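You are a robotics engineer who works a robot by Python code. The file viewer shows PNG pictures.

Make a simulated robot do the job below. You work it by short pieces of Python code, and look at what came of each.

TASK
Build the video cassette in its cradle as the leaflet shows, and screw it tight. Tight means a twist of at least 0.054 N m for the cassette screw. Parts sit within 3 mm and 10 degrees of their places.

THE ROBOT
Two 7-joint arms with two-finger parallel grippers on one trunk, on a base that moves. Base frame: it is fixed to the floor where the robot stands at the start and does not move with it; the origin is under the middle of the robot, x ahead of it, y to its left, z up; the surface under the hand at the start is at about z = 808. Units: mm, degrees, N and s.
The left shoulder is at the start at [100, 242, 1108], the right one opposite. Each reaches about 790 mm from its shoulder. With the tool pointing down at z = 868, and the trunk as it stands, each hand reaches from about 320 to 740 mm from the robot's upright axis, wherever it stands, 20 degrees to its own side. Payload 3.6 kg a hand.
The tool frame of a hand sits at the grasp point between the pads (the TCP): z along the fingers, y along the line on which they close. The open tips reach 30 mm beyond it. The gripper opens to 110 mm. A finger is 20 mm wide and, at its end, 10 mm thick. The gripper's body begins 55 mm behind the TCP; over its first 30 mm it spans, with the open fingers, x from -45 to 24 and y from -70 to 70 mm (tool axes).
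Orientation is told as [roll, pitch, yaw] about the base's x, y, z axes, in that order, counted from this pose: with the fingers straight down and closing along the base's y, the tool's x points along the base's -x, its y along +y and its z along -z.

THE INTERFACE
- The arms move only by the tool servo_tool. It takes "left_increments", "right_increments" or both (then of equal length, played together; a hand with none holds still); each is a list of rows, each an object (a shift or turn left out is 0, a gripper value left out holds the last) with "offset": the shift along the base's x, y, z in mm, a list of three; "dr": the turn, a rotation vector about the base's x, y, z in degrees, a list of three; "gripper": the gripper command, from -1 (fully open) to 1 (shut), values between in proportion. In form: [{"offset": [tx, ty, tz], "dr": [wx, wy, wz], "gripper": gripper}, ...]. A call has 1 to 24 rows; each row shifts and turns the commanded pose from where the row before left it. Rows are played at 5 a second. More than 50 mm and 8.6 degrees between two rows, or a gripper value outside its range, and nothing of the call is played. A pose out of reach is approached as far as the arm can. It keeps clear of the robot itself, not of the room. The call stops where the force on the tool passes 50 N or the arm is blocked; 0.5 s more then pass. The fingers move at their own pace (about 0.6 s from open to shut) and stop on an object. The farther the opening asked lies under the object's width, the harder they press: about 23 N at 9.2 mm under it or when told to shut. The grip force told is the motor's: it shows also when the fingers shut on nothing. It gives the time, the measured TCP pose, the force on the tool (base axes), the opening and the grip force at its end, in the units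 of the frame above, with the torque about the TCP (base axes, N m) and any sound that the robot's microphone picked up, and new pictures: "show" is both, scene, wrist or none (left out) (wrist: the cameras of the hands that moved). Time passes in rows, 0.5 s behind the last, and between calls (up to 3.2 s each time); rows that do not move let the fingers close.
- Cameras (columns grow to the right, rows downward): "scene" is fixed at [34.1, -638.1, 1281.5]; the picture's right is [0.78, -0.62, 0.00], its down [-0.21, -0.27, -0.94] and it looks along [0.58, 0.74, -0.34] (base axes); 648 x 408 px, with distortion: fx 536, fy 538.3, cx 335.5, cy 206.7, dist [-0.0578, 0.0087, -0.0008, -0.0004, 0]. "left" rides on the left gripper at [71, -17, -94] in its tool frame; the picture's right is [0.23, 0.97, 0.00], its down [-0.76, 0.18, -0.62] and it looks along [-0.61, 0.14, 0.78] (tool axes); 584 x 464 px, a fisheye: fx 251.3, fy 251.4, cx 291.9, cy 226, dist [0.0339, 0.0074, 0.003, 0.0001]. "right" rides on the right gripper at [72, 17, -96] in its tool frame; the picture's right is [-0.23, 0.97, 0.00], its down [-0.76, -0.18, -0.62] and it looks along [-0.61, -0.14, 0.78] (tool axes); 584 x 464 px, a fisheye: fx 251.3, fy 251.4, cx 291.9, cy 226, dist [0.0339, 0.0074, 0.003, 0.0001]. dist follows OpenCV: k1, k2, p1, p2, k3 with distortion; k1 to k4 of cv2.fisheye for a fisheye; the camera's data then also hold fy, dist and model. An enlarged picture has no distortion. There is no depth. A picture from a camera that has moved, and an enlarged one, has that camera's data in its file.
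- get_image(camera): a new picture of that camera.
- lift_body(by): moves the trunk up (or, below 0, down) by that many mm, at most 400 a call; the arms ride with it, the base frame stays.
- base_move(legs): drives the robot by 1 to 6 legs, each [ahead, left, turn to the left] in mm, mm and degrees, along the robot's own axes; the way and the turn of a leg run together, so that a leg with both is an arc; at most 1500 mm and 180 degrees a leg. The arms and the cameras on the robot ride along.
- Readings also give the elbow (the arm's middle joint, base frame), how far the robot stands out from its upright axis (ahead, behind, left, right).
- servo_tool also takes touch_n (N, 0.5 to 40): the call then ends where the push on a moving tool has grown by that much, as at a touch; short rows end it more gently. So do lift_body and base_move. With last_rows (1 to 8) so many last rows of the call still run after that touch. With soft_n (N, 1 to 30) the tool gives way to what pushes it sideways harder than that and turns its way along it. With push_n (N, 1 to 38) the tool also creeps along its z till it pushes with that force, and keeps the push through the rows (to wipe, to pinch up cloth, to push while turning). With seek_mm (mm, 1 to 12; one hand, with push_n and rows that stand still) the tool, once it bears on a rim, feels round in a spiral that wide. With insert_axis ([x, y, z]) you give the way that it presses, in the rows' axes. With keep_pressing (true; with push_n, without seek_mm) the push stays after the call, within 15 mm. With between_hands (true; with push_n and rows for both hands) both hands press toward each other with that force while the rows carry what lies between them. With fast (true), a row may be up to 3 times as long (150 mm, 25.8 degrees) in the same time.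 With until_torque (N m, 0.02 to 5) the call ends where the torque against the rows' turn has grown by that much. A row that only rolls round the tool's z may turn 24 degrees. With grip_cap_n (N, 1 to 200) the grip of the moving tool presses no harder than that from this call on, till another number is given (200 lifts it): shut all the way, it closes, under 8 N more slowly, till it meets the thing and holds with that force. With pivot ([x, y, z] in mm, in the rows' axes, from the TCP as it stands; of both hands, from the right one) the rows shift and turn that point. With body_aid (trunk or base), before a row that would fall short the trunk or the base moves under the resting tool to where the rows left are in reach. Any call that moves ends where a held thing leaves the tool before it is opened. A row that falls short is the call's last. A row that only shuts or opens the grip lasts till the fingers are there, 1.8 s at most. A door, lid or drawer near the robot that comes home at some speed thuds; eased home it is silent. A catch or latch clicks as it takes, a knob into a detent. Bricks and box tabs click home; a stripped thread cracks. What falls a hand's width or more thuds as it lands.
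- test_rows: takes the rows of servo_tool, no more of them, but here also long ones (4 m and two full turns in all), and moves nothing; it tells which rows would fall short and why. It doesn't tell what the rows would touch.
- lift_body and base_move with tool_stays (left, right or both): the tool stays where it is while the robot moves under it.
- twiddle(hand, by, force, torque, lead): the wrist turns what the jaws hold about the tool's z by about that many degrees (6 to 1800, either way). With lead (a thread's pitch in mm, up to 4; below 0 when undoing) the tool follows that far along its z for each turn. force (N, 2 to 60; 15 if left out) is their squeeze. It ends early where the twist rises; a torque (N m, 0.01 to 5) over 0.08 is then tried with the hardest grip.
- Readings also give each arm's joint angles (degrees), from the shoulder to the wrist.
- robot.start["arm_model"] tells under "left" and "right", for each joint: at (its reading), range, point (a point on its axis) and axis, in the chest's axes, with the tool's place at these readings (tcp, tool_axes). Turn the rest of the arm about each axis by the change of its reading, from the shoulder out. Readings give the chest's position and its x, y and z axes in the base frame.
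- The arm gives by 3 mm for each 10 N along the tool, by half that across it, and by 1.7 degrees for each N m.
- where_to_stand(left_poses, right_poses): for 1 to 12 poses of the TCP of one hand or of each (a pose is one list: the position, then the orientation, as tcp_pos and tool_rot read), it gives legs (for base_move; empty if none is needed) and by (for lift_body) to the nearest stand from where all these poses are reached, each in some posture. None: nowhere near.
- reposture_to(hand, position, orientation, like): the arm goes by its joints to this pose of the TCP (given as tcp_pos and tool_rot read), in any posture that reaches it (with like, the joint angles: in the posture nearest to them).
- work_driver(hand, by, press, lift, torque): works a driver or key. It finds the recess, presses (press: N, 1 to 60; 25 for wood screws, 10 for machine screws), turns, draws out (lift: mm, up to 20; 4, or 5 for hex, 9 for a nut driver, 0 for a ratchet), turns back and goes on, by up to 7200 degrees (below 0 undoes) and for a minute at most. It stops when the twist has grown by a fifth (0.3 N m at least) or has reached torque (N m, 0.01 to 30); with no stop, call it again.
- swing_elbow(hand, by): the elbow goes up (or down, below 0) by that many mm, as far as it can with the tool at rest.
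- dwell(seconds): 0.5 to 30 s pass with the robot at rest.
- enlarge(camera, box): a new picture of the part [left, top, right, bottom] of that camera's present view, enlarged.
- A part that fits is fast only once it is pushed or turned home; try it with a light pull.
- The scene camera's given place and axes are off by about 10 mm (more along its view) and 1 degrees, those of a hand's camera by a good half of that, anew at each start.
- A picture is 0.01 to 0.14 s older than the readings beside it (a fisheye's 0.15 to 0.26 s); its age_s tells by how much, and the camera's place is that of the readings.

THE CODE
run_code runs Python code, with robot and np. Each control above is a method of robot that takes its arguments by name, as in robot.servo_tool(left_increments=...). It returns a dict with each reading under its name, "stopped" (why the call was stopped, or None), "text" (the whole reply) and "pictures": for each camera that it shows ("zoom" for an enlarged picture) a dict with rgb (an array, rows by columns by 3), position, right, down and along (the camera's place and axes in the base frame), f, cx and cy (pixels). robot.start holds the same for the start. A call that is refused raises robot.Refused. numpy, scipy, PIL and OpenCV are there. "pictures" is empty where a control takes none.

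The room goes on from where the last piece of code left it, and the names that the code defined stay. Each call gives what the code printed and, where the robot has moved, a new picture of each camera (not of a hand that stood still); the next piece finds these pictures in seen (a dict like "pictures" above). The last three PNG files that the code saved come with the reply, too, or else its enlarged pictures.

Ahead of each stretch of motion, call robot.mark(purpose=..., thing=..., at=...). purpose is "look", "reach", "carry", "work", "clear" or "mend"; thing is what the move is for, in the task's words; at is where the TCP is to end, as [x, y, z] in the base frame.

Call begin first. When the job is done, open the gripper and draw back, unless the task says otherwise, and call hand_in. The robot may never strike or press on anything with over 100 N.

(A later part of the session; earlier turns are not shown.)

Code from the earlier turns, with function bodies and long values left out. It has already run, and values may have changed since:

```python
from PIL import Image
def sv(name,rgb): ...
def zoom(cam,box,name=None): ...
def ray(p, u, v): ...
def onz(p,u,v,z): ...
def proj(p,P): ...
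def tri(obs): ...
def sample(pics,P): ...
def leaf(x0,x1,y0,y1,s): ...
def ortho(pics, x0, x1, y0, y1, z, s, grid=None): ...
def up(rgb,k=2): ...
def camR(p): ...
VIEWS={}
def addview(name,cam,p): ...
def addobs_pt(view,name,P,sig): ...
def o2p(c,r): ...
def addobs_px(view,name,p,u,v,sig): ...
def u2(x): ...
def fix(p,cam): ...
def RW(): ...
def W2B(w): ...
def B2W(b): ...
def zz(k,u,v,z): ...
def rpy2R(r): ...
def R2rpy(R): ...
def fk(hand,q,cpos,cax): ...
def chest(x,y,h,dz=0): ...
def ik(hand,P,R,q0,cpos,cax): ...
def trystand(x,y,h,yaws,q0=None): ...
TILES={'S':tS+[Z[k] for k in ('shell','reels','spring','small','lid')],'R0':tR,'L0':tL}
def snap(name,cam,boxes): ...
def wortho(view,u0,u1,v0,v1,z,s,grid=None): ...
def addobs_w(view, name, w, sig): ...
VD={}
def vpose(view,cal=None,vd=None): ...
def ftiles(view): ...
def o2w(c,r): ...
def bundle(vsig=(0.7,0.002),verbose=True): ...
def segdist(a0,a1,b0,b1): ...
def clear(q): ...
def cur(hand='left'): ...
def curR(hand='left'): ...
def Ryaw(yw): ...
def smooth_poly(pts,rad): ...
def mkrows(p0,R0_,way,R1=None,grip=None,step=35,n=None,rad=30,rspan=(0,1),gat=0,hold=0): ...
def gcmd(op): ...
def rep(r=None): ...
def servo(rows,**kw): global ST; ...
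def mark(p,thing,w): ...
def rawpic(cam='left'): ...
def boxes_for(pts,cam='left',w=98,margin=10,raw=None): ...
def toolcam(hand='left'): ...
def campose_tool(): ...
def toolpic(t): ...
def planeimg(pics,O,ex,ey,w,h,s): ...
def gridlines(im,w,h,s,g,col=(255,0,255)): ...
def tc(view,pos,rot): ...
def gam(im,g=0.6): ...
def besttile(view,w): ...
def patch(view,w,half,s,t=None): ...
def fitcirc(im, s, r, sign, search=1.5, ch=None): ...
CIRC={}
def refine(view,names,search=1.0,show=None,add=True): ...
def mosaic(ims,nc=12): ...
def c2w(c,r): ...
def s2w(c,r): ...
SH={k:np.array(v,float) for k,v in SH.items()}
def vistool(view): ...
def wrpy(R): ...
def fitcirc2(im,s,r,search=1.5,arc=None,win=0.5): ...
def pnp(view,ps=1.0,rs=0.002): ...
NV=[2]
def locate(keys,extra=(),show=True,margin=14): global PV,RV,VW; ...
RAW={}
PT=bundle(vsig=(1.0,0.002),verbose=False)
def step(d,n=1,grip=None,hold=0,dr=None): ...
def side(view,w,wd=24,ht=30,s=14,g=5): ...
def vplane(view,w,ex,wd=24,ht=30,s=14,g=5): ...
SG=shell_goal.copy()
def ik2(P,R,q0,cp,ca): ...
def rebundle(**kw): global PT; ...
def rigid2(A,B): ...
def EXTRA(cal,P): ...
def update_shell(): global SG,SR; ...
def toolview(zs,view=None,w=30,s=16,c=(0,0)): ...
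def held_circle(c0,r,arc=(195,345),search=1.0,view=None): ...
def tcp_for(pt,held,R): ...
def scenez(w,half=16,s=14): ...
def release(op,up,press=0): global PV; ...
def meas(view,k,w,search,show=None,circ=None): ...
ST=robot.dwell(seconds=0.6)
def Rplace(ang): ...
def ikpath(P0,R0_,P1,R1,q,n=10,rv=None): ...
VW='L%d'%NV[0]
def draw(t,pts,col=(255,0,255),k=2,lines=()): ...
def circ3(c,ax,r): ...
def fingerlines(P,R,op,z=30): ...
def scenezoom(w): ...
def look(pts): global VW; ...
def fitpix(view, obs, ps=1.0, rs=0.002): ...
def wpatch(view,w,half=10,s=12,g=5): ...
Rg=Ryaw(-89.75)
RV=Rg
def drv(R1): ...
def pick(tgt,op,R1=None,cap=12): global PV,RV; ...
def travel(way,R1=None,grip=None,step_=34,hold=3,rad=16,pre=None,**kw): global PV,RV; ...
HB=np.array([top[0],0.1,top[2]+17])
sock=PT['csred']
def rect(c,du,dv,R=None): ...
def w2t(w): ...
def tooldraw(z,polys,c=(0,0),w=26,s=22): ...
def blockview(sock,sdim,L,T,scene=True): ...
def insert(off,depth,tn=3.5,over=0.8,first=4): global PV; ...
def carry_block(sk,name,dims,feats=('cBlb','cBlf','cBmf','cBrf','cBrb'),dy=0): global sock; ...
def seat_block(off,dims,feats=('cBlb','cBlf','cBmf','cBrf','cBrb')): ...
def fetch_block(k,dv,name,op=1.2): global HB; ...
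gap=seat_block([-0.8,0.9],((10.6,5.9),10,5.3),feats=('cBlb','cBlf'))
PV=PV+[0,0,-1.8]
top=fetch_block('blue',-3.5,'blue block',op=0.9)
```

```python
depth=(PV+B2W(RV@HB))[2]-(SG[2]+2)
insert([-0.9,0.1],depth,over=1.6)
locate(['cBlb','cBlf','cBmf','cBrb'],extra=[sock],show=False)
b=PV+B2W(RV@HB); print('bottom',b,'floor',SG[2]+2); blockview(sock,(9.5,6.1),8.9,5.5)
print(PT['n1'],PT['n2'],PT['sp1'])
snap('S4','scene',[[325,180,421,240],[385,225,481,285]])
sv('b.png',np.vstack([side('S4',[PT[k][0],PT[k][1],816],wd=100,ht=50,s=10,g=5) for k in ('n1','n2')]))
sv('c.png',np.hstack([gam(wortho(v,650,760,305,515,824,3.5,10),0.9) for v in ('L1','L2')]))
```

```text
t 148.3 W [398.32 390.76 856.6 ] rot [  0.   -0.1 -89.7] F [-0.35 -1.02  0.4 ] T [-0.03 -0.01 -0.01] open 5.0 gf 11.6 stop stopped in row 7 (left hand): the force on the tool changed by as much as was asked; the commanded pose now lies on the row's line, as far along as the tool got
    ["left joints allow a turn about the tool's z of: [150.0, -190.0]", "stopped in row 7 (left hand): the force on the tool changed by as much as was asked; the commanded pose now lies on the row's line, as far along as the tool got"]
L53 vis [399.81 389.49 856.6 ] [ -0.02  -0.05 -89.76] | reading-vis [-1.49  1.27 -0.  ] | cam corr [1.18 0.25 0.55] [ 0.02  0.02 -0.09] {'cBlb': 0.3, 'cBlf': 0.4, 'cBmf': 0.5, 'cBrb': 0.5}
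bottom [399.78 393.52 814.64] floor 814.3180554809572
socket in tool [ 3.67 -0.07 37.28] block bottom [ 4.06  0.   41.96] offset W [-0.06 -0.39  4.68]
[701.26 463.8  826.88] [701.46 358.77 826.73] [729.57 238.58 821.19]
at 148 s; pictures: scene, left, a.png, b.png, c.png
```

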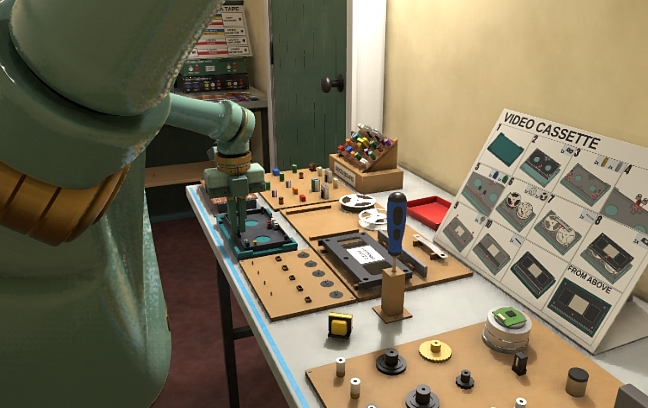

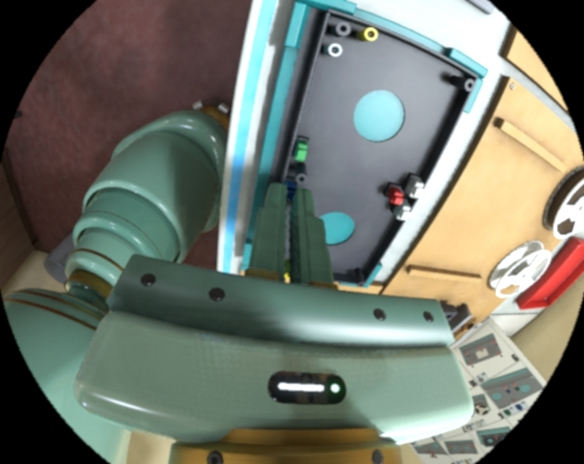

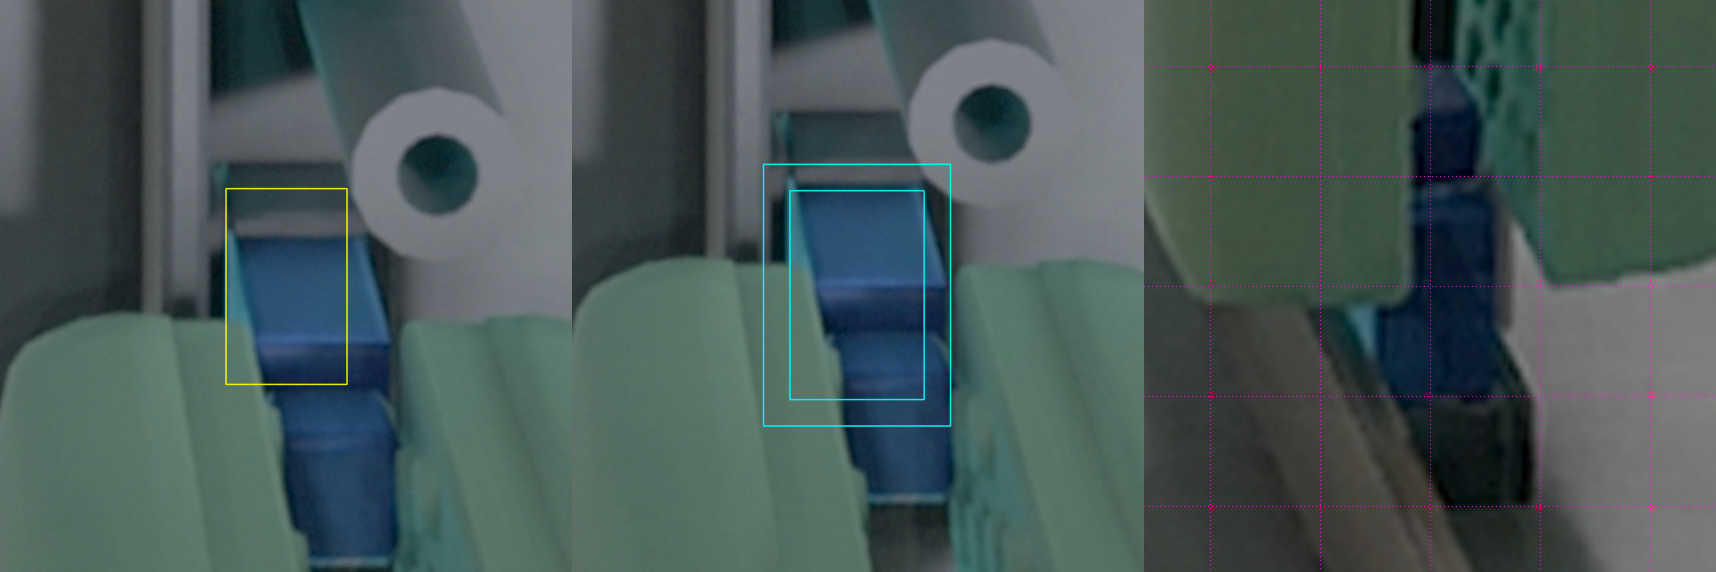

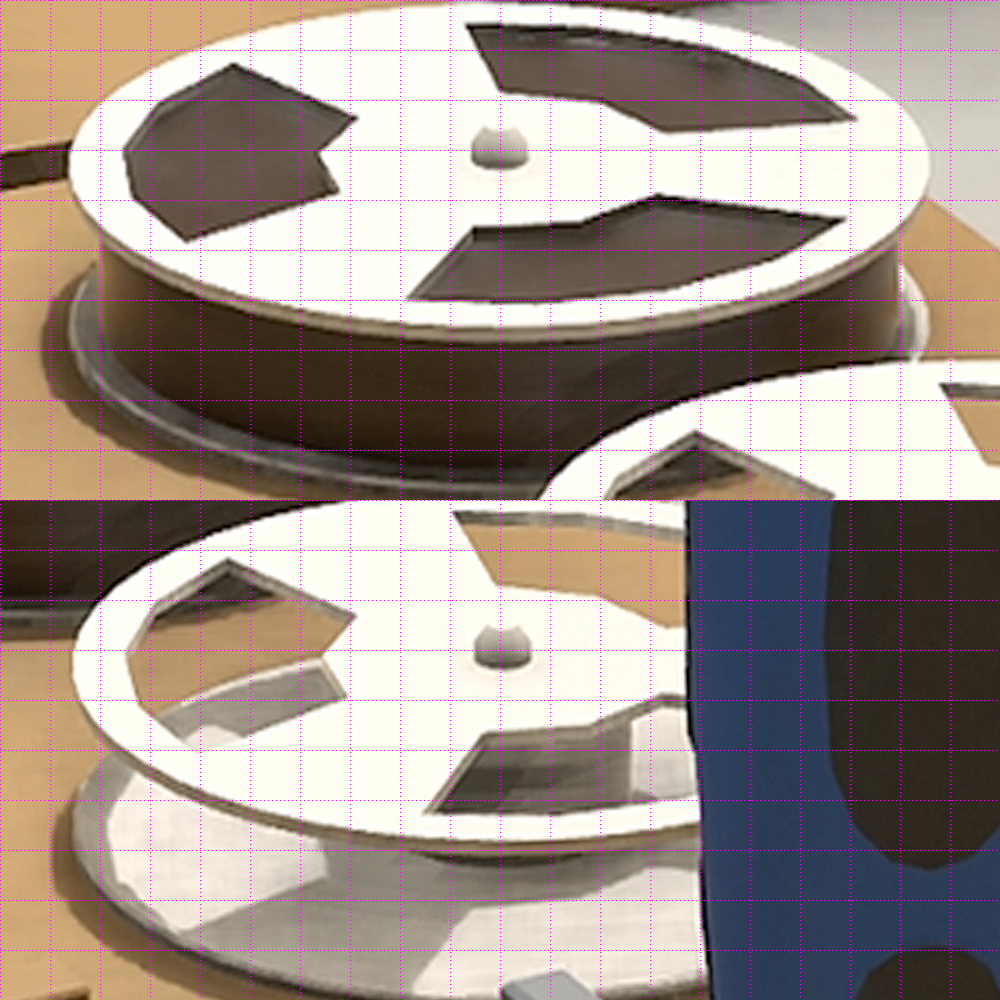

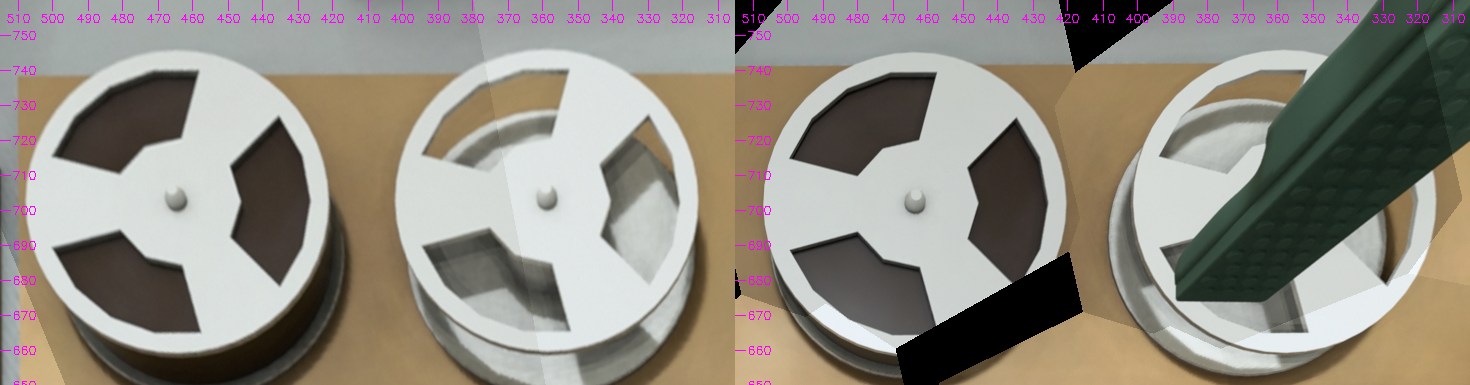

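```python
TILES['raw40']=[RAW['L40']]; VIEWS['raw40']=VIEWS['L40']; VD['raw40']=VD['L40']
sv('b.png',np.hstack([wortho('raw40',640,900,180,540,z,1.8,20) for z in (800,815)]))
mark('clear','blue block',PV+[0,0,16])
release(10.0,18,press=0.5)
hov=np.array([702.2,464.2,862.0])
mark('reach','full reel',hov-[0,0,12])
travel([PV+[15,4,14],hov+[-20,-4,24],hov],Rg,grip=gcmd(98),gat=1,rad=22)
CIRC['n1']=(43.0,0); CIRC['n2']=(43.0,0)
NV[0]+=1; VW='L%d'%NV[0]; RAW[VW]=rawpic()
snap(VW,'left',boxes_for([[702+43*np.cos(a),464+43*np.sin(a),825] for a in np.radians(np.arange(0,360,45))]+[[702,464,825],PT['bs3'],PT['n2'],PT['cBlb'],PT['cBrb']],raw=RAW[VW],margin=12))
print(vistool(VW)[0]); sv('a.png',wortho(VW,640,765,340,530,825.3,6,10))
```

```text
t 149.6 W [398.1  390.39 874.5 ] rot [ -0.1   0.  -89.8] F [-0.97  0.16 -0.2 ] T [-0.02  0.05  0.  ] open 10.1 gf 0.0 stop None
    ["left joints allow a turn about the tool's z of: [160.0, -190.0]"]
Traceback (most recent call last):
  File "code79", line 7, in <module>
    travel([PV+[15,4,14],hov+[-20,-4,24],hov],Rg,grip=gcmd(98),gat=1,rad=22)
    ~~~~~~^^^^^^^^^^^^^^^^^^^^^^^^^^^^^^^^^^^^^^^^^^^^^^^^^^^^^^^^^^^^^^^^^^
  File "code69", line 12, in travel
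    assert 'every row' in tr,tr
           ^^^^^^^^^^^^^^^^^
AssertionError: left hand would fall short: row 13, 15 (row 13: the arm is stretched; short by 4.0 mm and 0.0 degrees; the last pose is in reach with the trunk moved by -150.0 mm; with body_aid the robot looks for a place from which the rows are in reach)
at 150 s; pictures: scene, left, b.png
```

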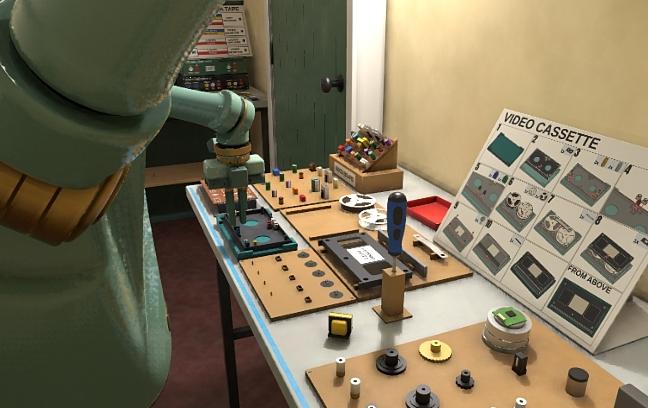

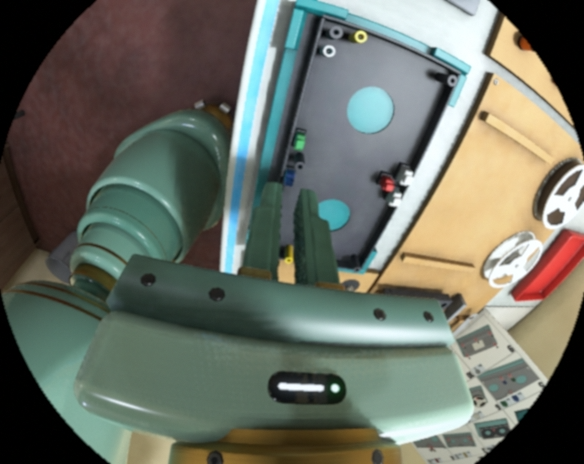

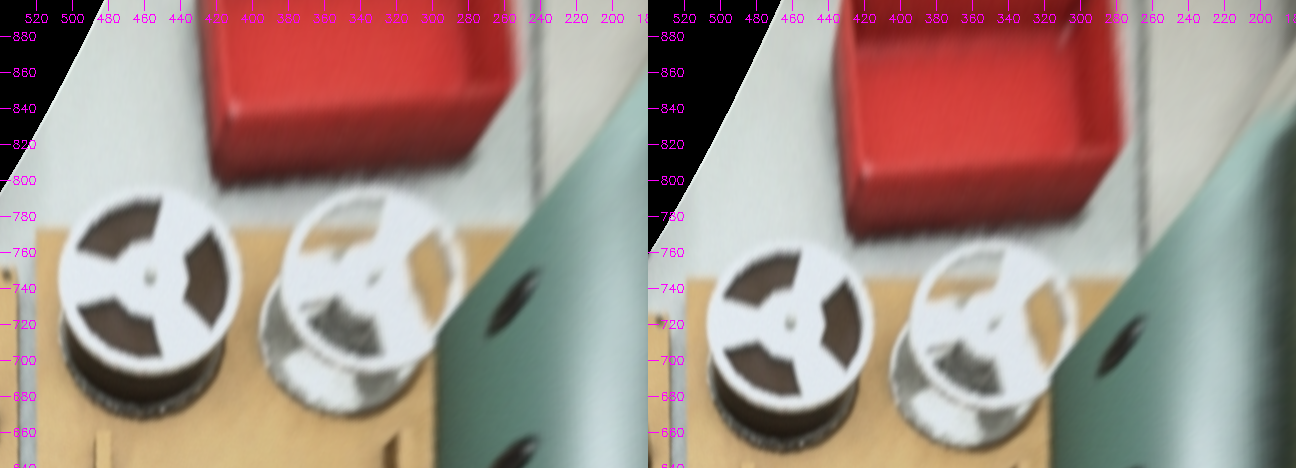

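```python
mark('reach','full reel',hov-[0,0,12])
ST=robot.lift_body(by=-60,tool_stays='left'); rep(); print(ST['left_joint angles'],ST['chest position'])
travel([PV+[15,4,14],hov+[-20,-4,24],hov],Rg,grip=gcmd(98),gat=1,rad=22); print(ST['left_joint angles'])
NV[0]+=1; VW='L%d'%NV[0]; RAW[VW]=rawpic()
snap(VW,'left',boxes_for([[702+43*np.cos(a),464+43*np.sin(a),825] for a in np.radians(np.arange(0,360,45))]+[[702,464,825],PT['bs3'],PT['n2'],PT['cBlb'],PT['cBrb']],raw=RAW[VW],margin=12))
print(vistool(VW)[0]); sv('a.png',wortho(VW,640,765,340,530,825.3,6,10))
```

```text
t 151.3 W [398.06 390.17 874.7 ] rot [ -0.1   0.  -89.8] F [ 0.17 -0.26 -0.7 ] T [-0.03 -0.01  0.03] open 10.1 gf 0.1 stop None
[16.7, 95.4, -20.0, 136.7, 109.1, -89.9, -17.0] [143.4, -19.8, 1122.6]
t 155.5 W [701.72 464.25 862.4 ] rot [ -0.2  -0.1 -89.8] F [-0.56  0.16  0.2 ] T [-0.04  0.03 -0.01] open 97.8 gf 0.1 stop None
    ["left joints allow a turn about the tool's z of: [120.0, -230.0]"]
   aim [702.2 464.2 862. ]
[76.2, 31.3, -27.5, 42.5, 83.7, -126.1, -52.4]
[701.26 463.94 861.65]
at 156 s; pictures: scene, right, left, a.png
```

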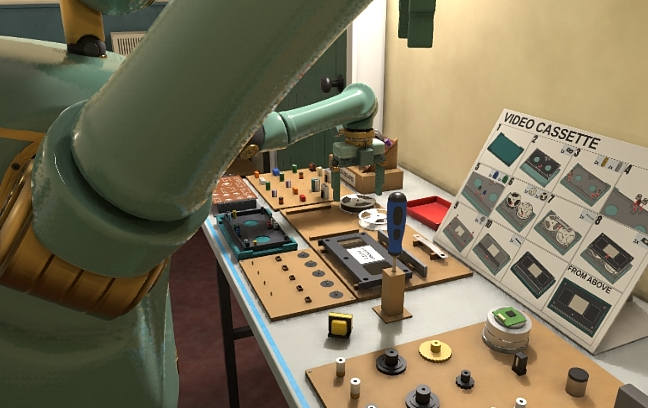

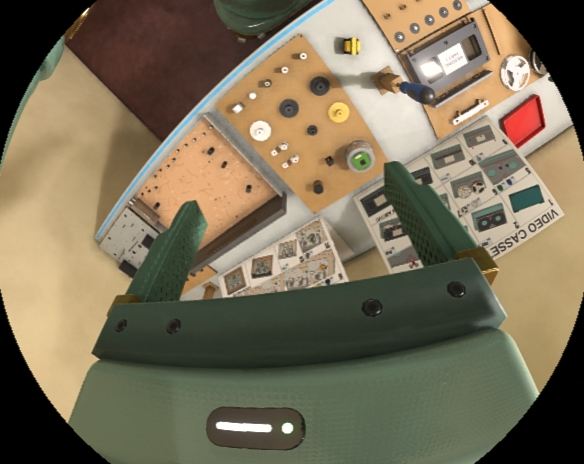

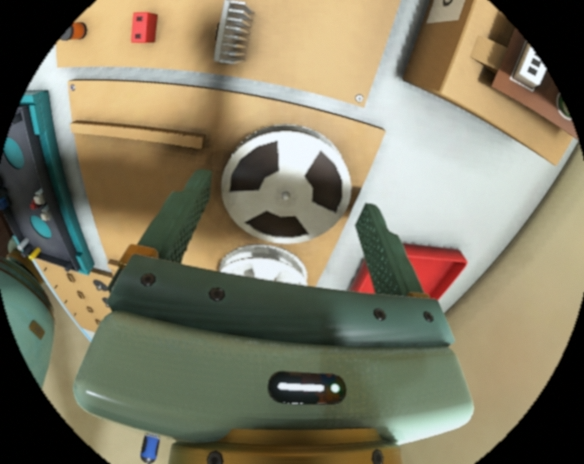

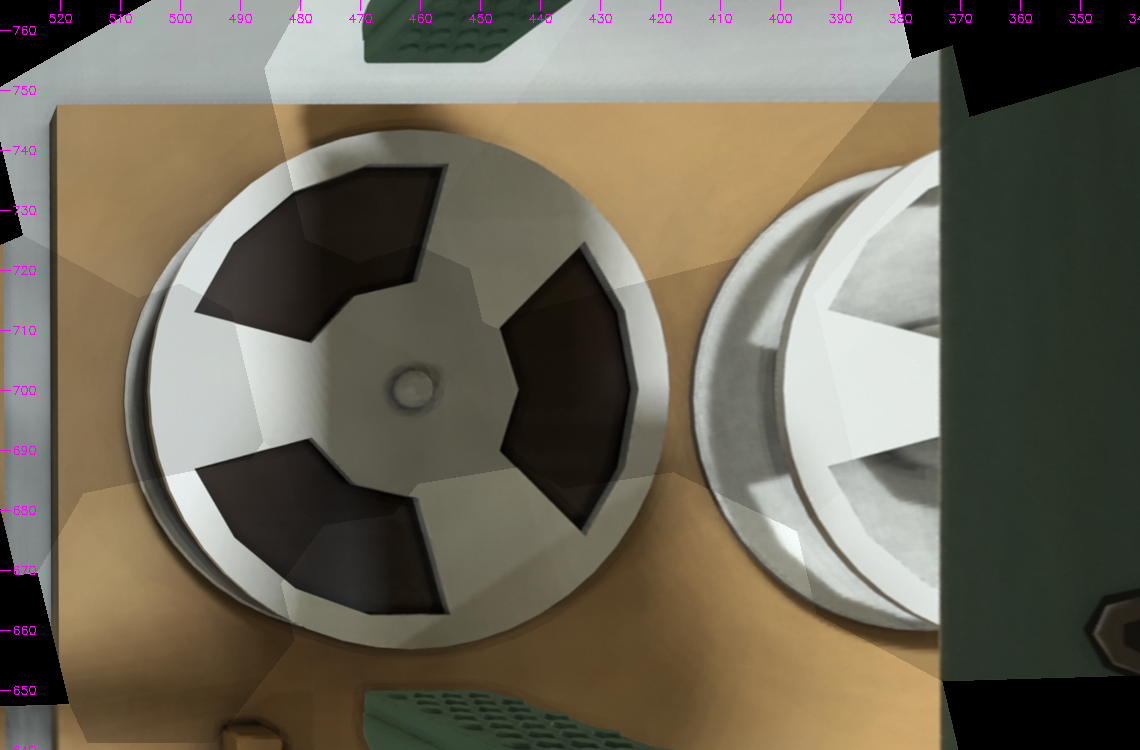

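```python
PV,RV=vistool(VW)
mark('reach','full reel',PV+[-1.1,-2,-11.5])
d=np.array([-1.1,-2.0,-11.5])
servo(step([d[0],d[1],-4],1,grip=gcmd(94))+step([0,0,-5],1)+step([0,0,-2.5],1,hold=1)+[{'gripper':1.0}]+step([0,0,0],1),grip_cap_n=12); PV=PV+d
def reel_in_tool(z0,c0=(0,0),fresh=True):
    global VW
    if fresh:
        NV[0]+=1; VW='L%d'%NV[0]; RAW[VW]=rawpic(); TILES[VW]=[]; addview(VW,'left',RAW[VW])
    tp=toolpic(RAW[VW]); uv=proj(tp,np.array([[c0[0]+43*np.cos(a),c0[1]+43*np.sin(a),z0] for a in np.radians([0,60,120,180,240,300])]+[[0,0,z0]]))
    TILES[VW]+=[zoom('left',[int(u-49),int(v-39),int(u+49),int(v+39)]) for u,v in uv]
    im=planeimg([toolpic(t) for t in TILES[VW]],[c0[0],c0[1],z0],[0,1,0],[-1,0,0],100,100,8)
    return im
im=reel_in_tool(24.5); sv('a.png',gridlines(im,100,100,8,10))
```

```text
t 157.2 W [699.46 463.02 850.7 ] rot [  0.   -0.4 -89.7] F [ 0.01 -0.41 -0.4 ] T [ 0.01 -0.03 -0.03] open 85.3 gf 11.0 stop None
    ["left joints allow a turn about the tool's z of: [120.0, -230.0]"]
at 157 s; pictures: scene, left, a.png
```

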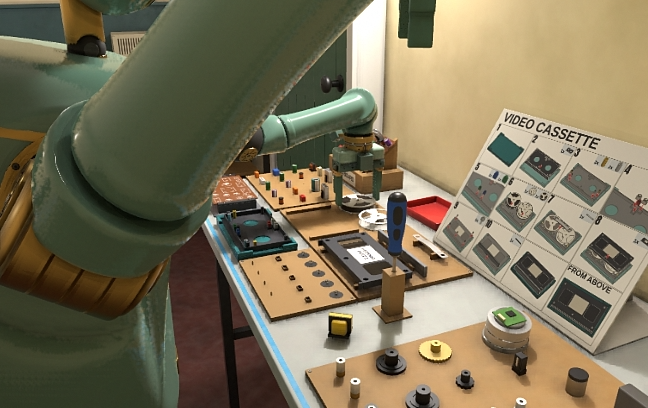

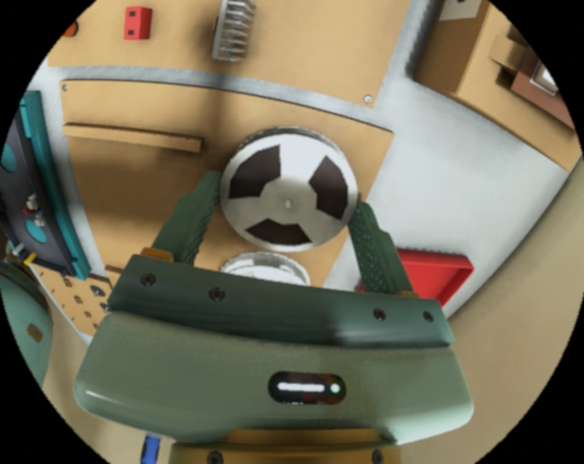

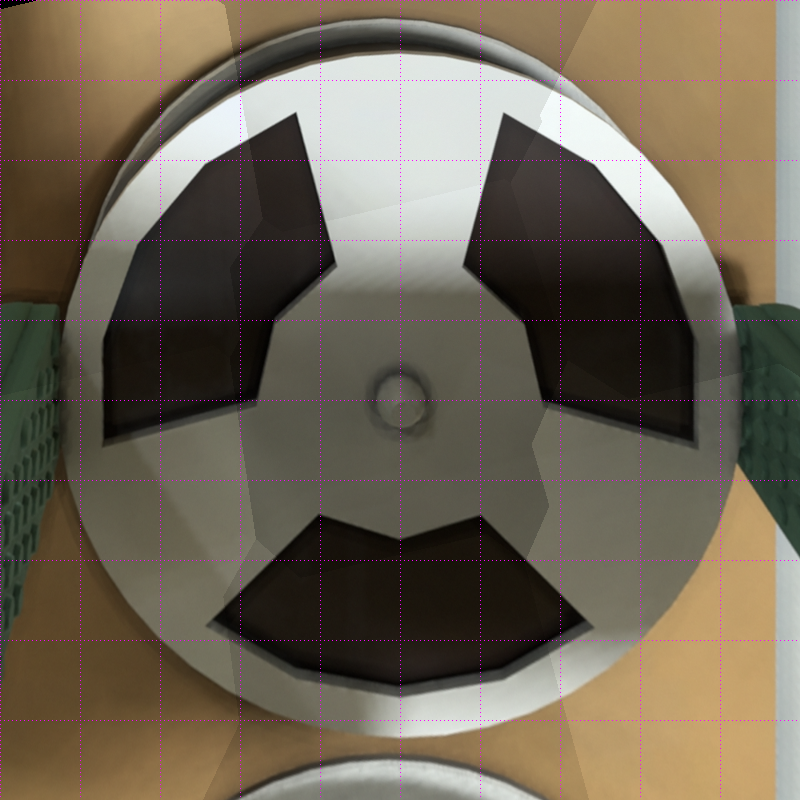

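```python
HR=np.array([0.25,0,42.0])
cen=PT['cHl']=SR@SH['Hl']+SG; hov=tcp_for([cen[0],cen[1],836],HR,Rg)
mark('carry','full reel',hov-[0,0,21.7])
travel([PV+[0,0,42],hov+[0,0,14],hov],Rg,rad=14,pre=[[0,0,2],[0,0,5]])
locate(['cBlf','cBlb'])
im=reel_in_tool(25,fresh=False); sv('a.png',gridlines(im,100,100,8,10))
print('offset',cen-(PV+B2W(RV@HR)))
ts=scenezoom(cen+[0,0,15]); sv('b.png',draw(ts,[],k=1.5))
```

```text
t 161.1 W [441.2  452.05 878.6 ] rot [  0.1   0.  -89.7] F [-0.26 -0.59 -1.1 ] T [-0.01  0.01  0.02] open 85.3 gf 10.5 stop None
    ["left joints allow a turn about the tool's z of: [140.0, -250.0]"]
   aim [441.45 452.07 878.  ]
L56 vis [441.87 451.95 878.77] [  0.23   0.05 -89.57] | reading-vis [-0.67  0.09 -0.17] | cam corr [ 0.29 -1.01  0.26] [-0.04 -0.    0.  ] {'cBlf': 0.1, 'cBlb': 0.0}
offset [ -0.59   0.08 -22.46]
at 161 s; pictures: scene, left, m.png, a.png, b.png
```

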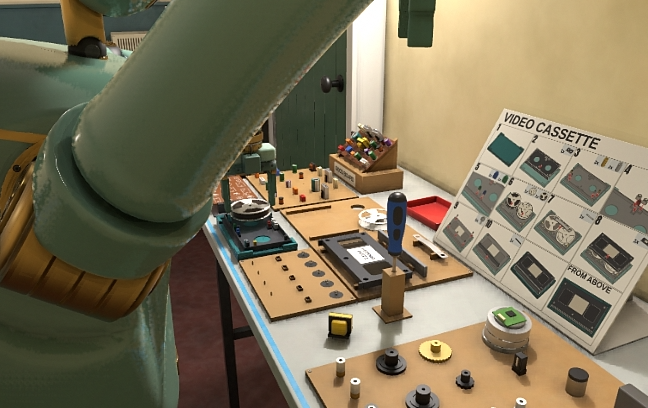

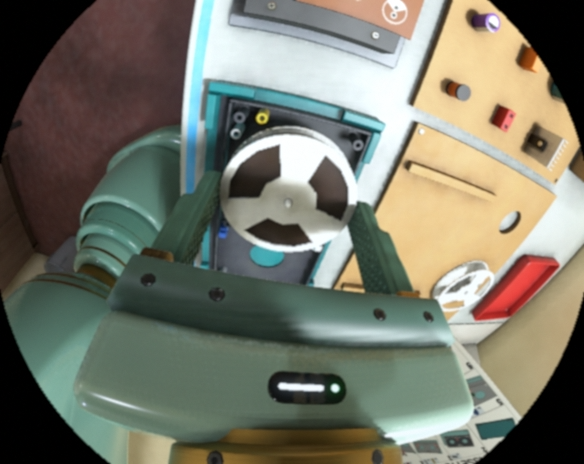

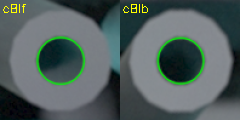

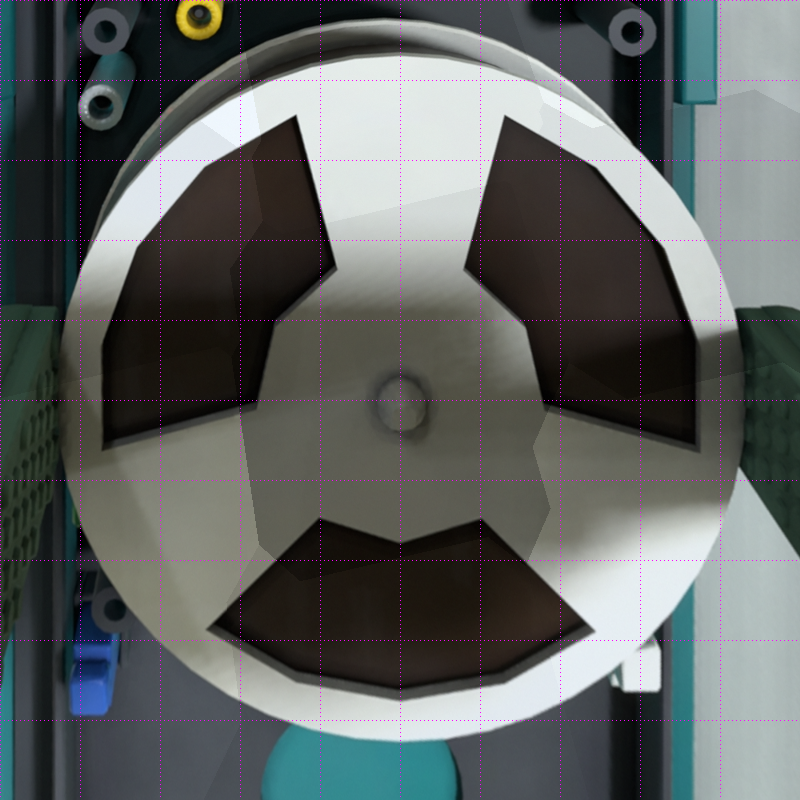

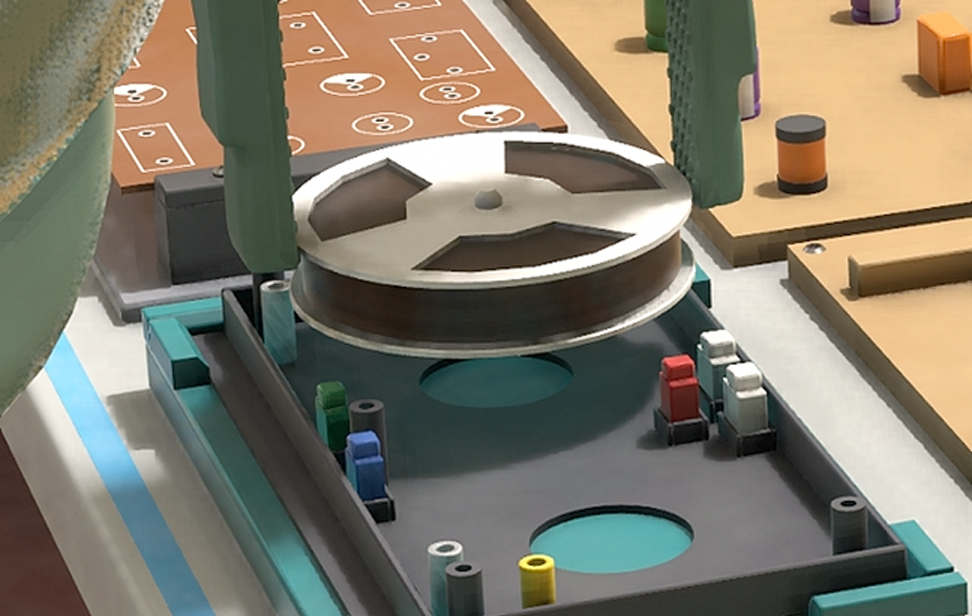

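```python
def lower(off,depth,over=1.2,tn=3.5):
    global PV
    rows=step([off[0],off[1],-1.5],1)+step([0,0,-(depth-5.5)],int(np.ceil((depth-5.5)/5)))+step([0,0,-(4+over)],3,hold=2)
    servo(rows,touch_n=tn); PV=PV+[off[0],off[1],-depth-over]
lower([-0.6,0.1],22.46)
locate(['cBlf','cBlb'],show=False); print('reel bottom',PV+B2W(RV@HR),cen)
im=reel_in_tool(25,fresh=False); sv('a.png',gridlines(im,100,100,8,10))
ts=scenezoom(cen+[0,0,15]); sv('b.png',draw(ts,[],k=1.5))
```

```text
t 163.3 W [439.2  452.96 857.5 ] rot [  0.    0.  -89.7] F [ 0.54 -0.48  0.4 ] T [-0.01  0.08 -0.01] open 85.3 gf 10.4 stop None
    ["left joints allow a turn about the tool's z of: [140.0, -250.0]"]
L57 vis [441.44 452.69 856.3 ] [  0.14   0.13 -89.52] | reading-vis [-2.24  0.27  1.2 ] | cam corr [ 1.51 -0.1   0.41] [-0.03 -0.07 -0.07] {'cBlf': 0.3, 'cBlb': 0.4}
reel bottom [441.54 453.03 814.3 ] [441.44 452.32 814.32]
at 163 s; pictures: scene, left, a.png, b.png
```

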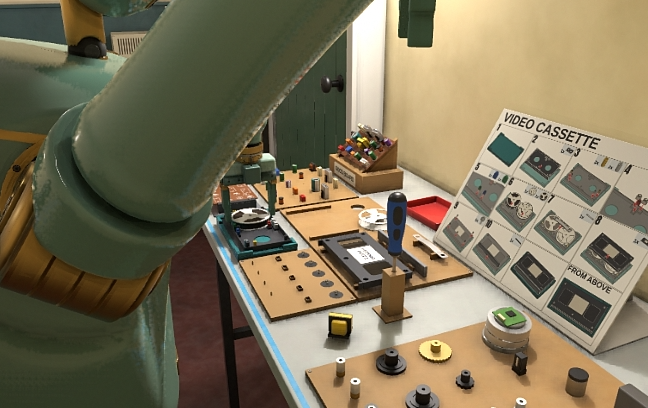

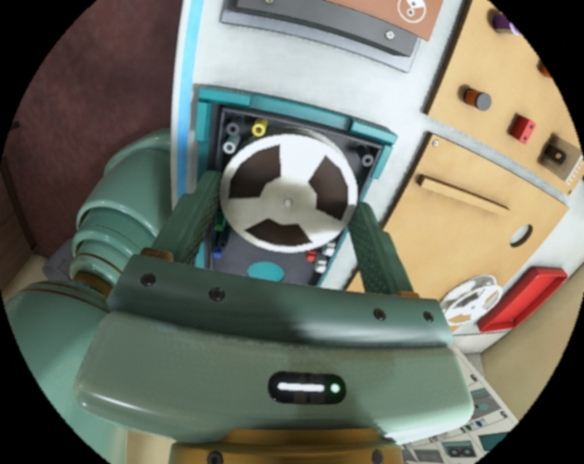

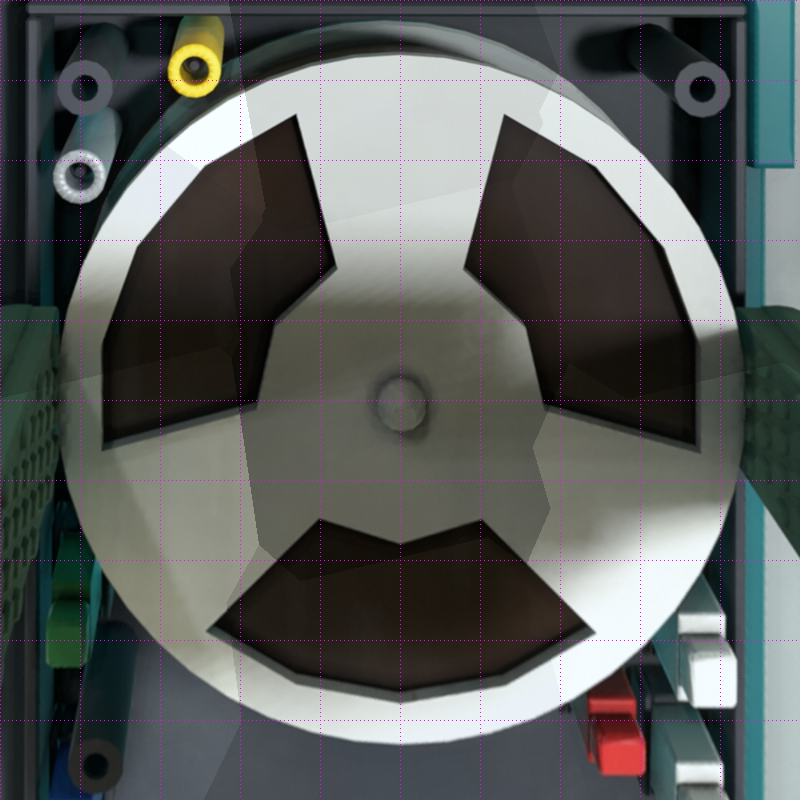

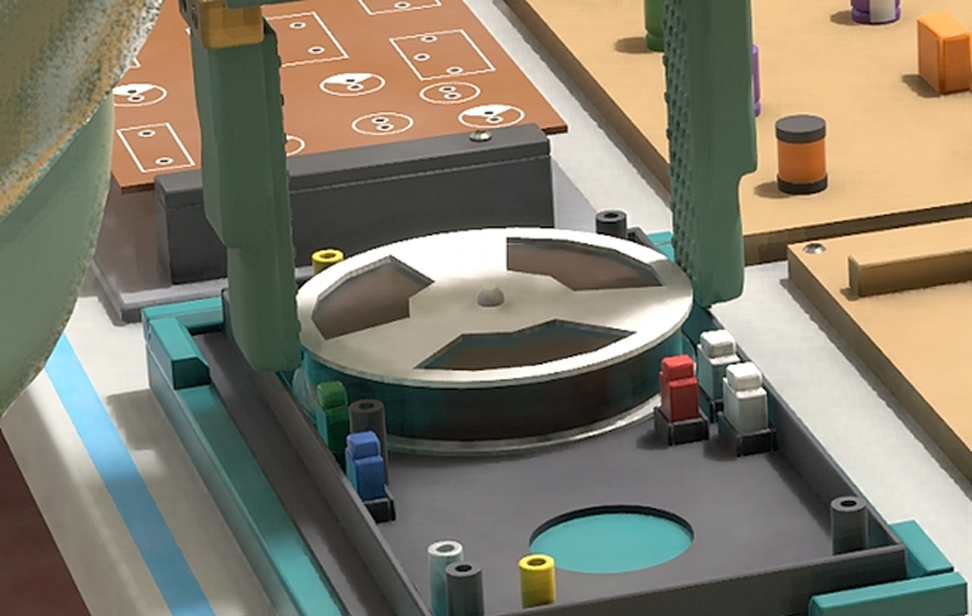

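```python
mark('clear','full reel',PV+[0,0,18])
servo(step([0,-0.6,-0.3],1)+[{'gripper':gcmd(97)}]+step([0,0,5],1)+step([0,0,12],1)); PV=PV+[0,-0.6,16.7]
hov=np.array([701.3,358,861.5])
mark('reach','empty reel',hov-[0,0,11.5])
travel([PV+[12,-4,10],hov+[-20,6,20],hov],Rg,rad=22)
im=reel_in_tool(36); PV,RV=vistool(VW); print(PV); sv('a.png',gridlines(im,100,100,8,10))
```

```text
t 164.8 W [438.78 453.37 873.4 ] rot [  0.    0.  -89.7] F [ 0.34 -0.12  0.5 ] T [ 0.   -0.01  0.  ] open 97.4 gf 0.1 stop None
    ["left joints allow a turn about the tool's z of: [140.0, -250.0]"]
t 168.2 W [699.36 358.38 860.6 ] rot [ -0.1   0.  -89.6] F [0.05 0.22 0.  ] T [-0.02  0.    0.04] open 97.4 gf 0.0 stop None
    ["left joints allow a turn about the tool's z of: [140.0, -200.0]"]
   aim [701.3 358.  861.5]
[699.75 357.02 860.11]
at 168 s; pictures: scene, left, a.png
```

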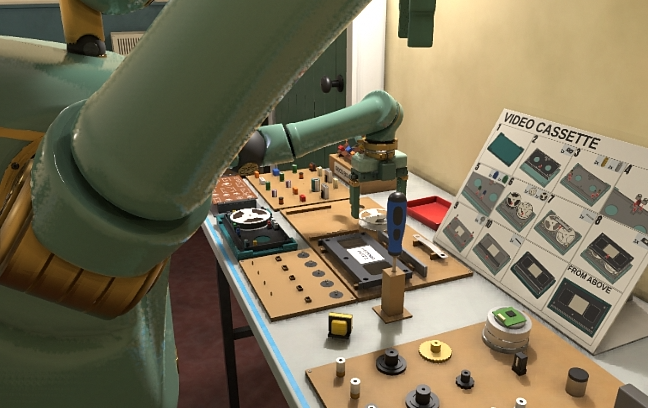

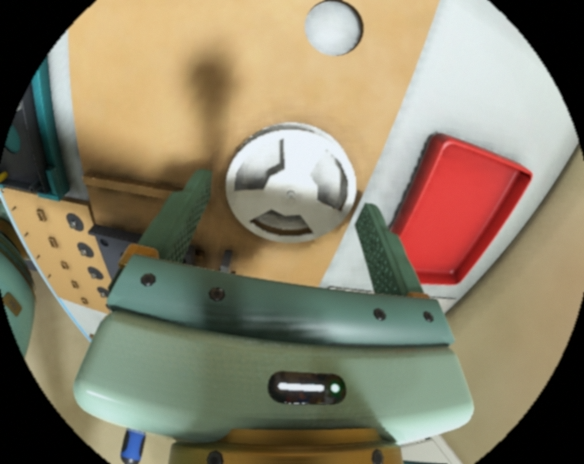

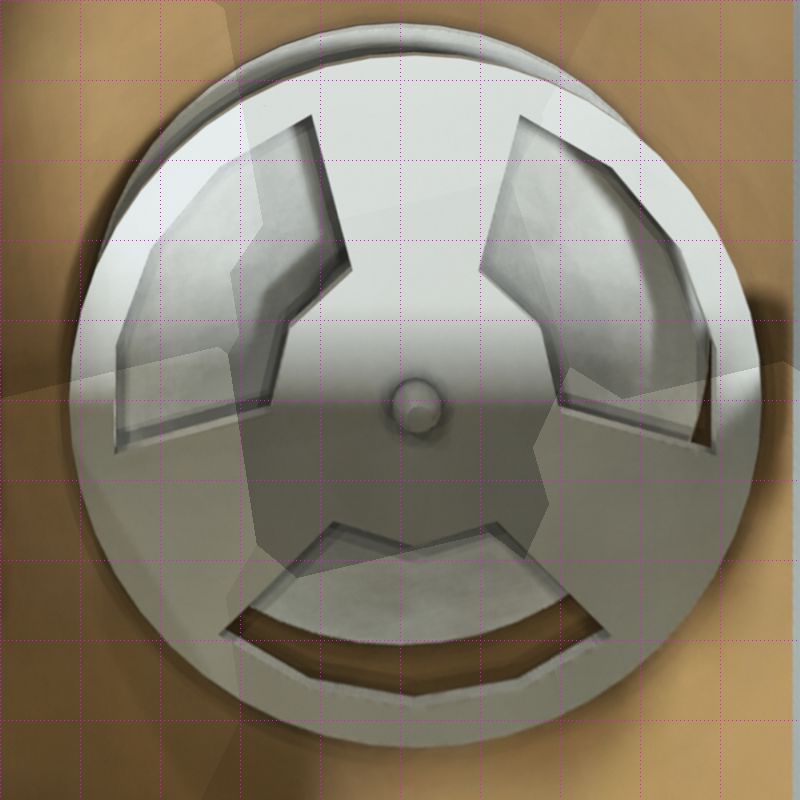

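```python
d=np.array([1.85,0.3,-10.3])
servo(step([d[0],d[1],-3.5],1,grip=gcmd(93.5))+step([0,0,-4.5],1)+step([0,0,-2.3],1,hold=1)+[{'gripper':1.0}]+step([0,0,0],1),grip_cap_n=12); PV=PV+d
assert 84<ST['left_opening']<87
PV=PV+[0.8,0.3,0]
cen=PT['cHr']=SR@SH['Hr']+SG; hov=tcp_for([cen[0],cen[1],837.5],HR,Rg)
mark('carry','empty reel',hov-[0,0,23])
travel([PV+[0,0,42],hov+[0,0,14],hov],Rg,rad=14,pre=[[0,0,2],[0,0,5]])
locate(['cBlf','cBlb','cBmf'])
im=reel_in_tool(25,fresh=False); sv('a.png',gridlines(im,100,100,8,10))
print('offset',cen-(PV+B2W(RV@HR)))
ts=scenezoom(cen+[0,0,15]); sv('b.png',draw(ts,[],k=1.5))
```

```text
t 170.3 W [701.21 358.04 849.7 ] rot [ -0.2  -0.1 -89.8] F [ 0.57 -0.57 -0.1 ] T [0.02 0.01 0.02] open 84.8 gf 11.3 stop None
    ["left joints allow a turn about the tool's z of: [140.0, -200.0]"]
t 174.2 W [441.46 362.4  881.7 ] rot [ -0.2  -0.1 -89.9] F [0.43 0.32 0.2 ] T [0.   0.   0.02] open 84.8 gf 11.5 stop None
    ["left joints allow a turn about the tool's z of: [190.0, -170.0]"]
   aim [441.86 362.07 879.5 ]
L59 vis [442.63 361.93 880.41] [ -0.14   0.03 -89.86] | reading-vis [-1.17  0.47  1.29] | cam corr [ 0.88  0.47 -1.31] [ 0.01 -0.03 -0.05] {'cBlb': 0.2, 'cBmf': 0.2}
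offset [ -0.67   0.12 -24.09]
at 174 s; pictures: scene, left, m.png, a.png, b.png
```

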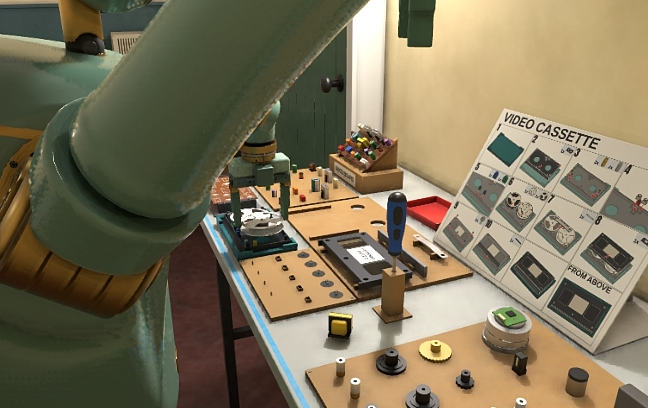

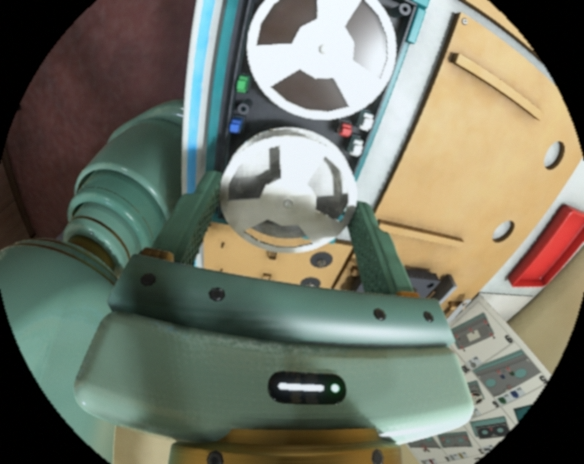

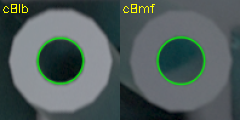

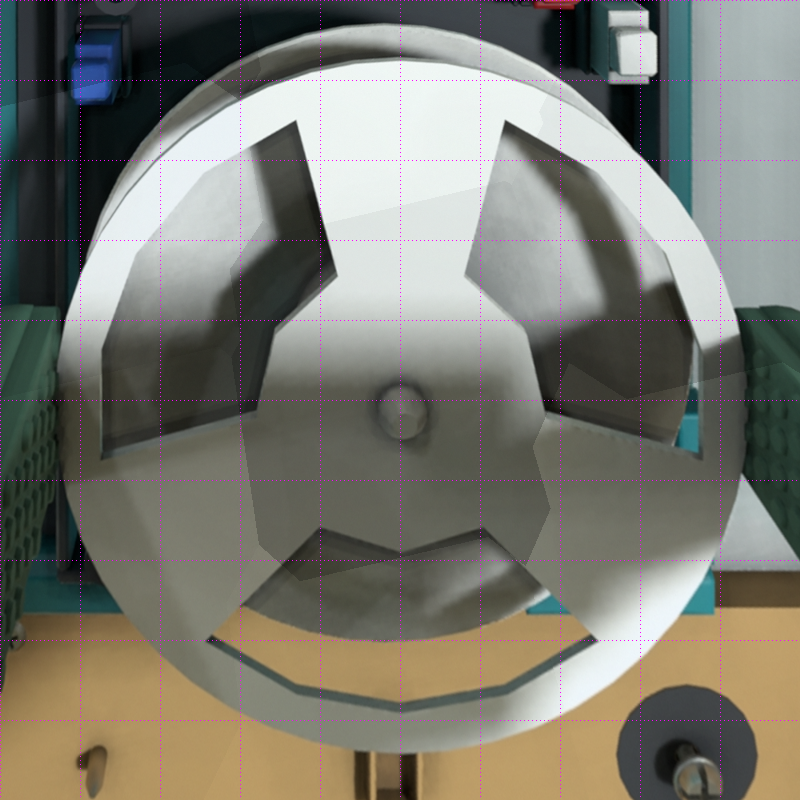

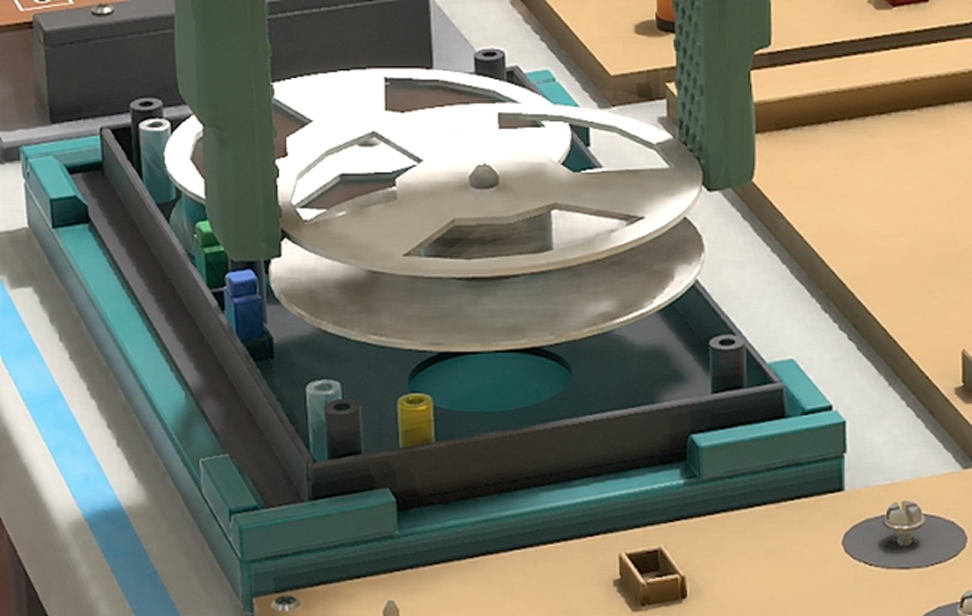

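```python
HR=np.array([-0.45,0,41.3]); off=cen-(PV+B2W(RV@HR)); print(off)
lower(off[:2],-off[2],over=1.3)
locate(['cBlf','cBlb','cBmf'],show=False); print('reel bottom',PV+B2W(RV@HR),cen)
ts=scenezoom(cen+[0,0,15]); sv('b.png',draw(ts,[],k=1.5))
print(PT['sp1'])
sv('a.png',np.vstack([gam(wortho(v,705,755,130,260,821,8,10),0.9) for v in ('S4','L1','R0')]))
t=besttile('S4',[730,193,820]); sv('c.png',gridlines(planeimg([t],W2B([723.5,193,818]),W2B([0,-1,0]),[0,0,-1],120,30,10),120,30,10,5))
```

```text
[ -0.67   0.82 -24.79]
t 176.6 W [441.81 363.42 856.  ] rot [ -0.2  -0.1 -89.9] F [0.09 0.44 0.  ] T [-0.01  0.02  0.02] open 84.8 gf 11.2 stop stopped in row 9 (left hand): the force on the tool changed by as much as was asked; the commanded pose now lies on the row's line, as far along as the tool got
    ["left joints allow a turn about the tool's z of: [190.0, -180.0]", "stopped in row 9 (left hand): the force on the tool changed by as much as was asked; the commanded pose now lies on the row's line, as far along as the tool got"]
L60 vis [442.79 363.32 855.52] [ -0.13  -0.1  -89.83] | reading-vis [-0.98  0.11  0.48] | cam corr [ 1.21 -0.77  0.03] [-0.03 -0.03  0.01] {'cBmf': 0.1}
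reel bottom [442.7  362.79 814.22] [441.86 362.32 814.32]
[729.57 238.58 821.19]
at 177 s; pictures: scene, left, b.png, a.png, c.png
```

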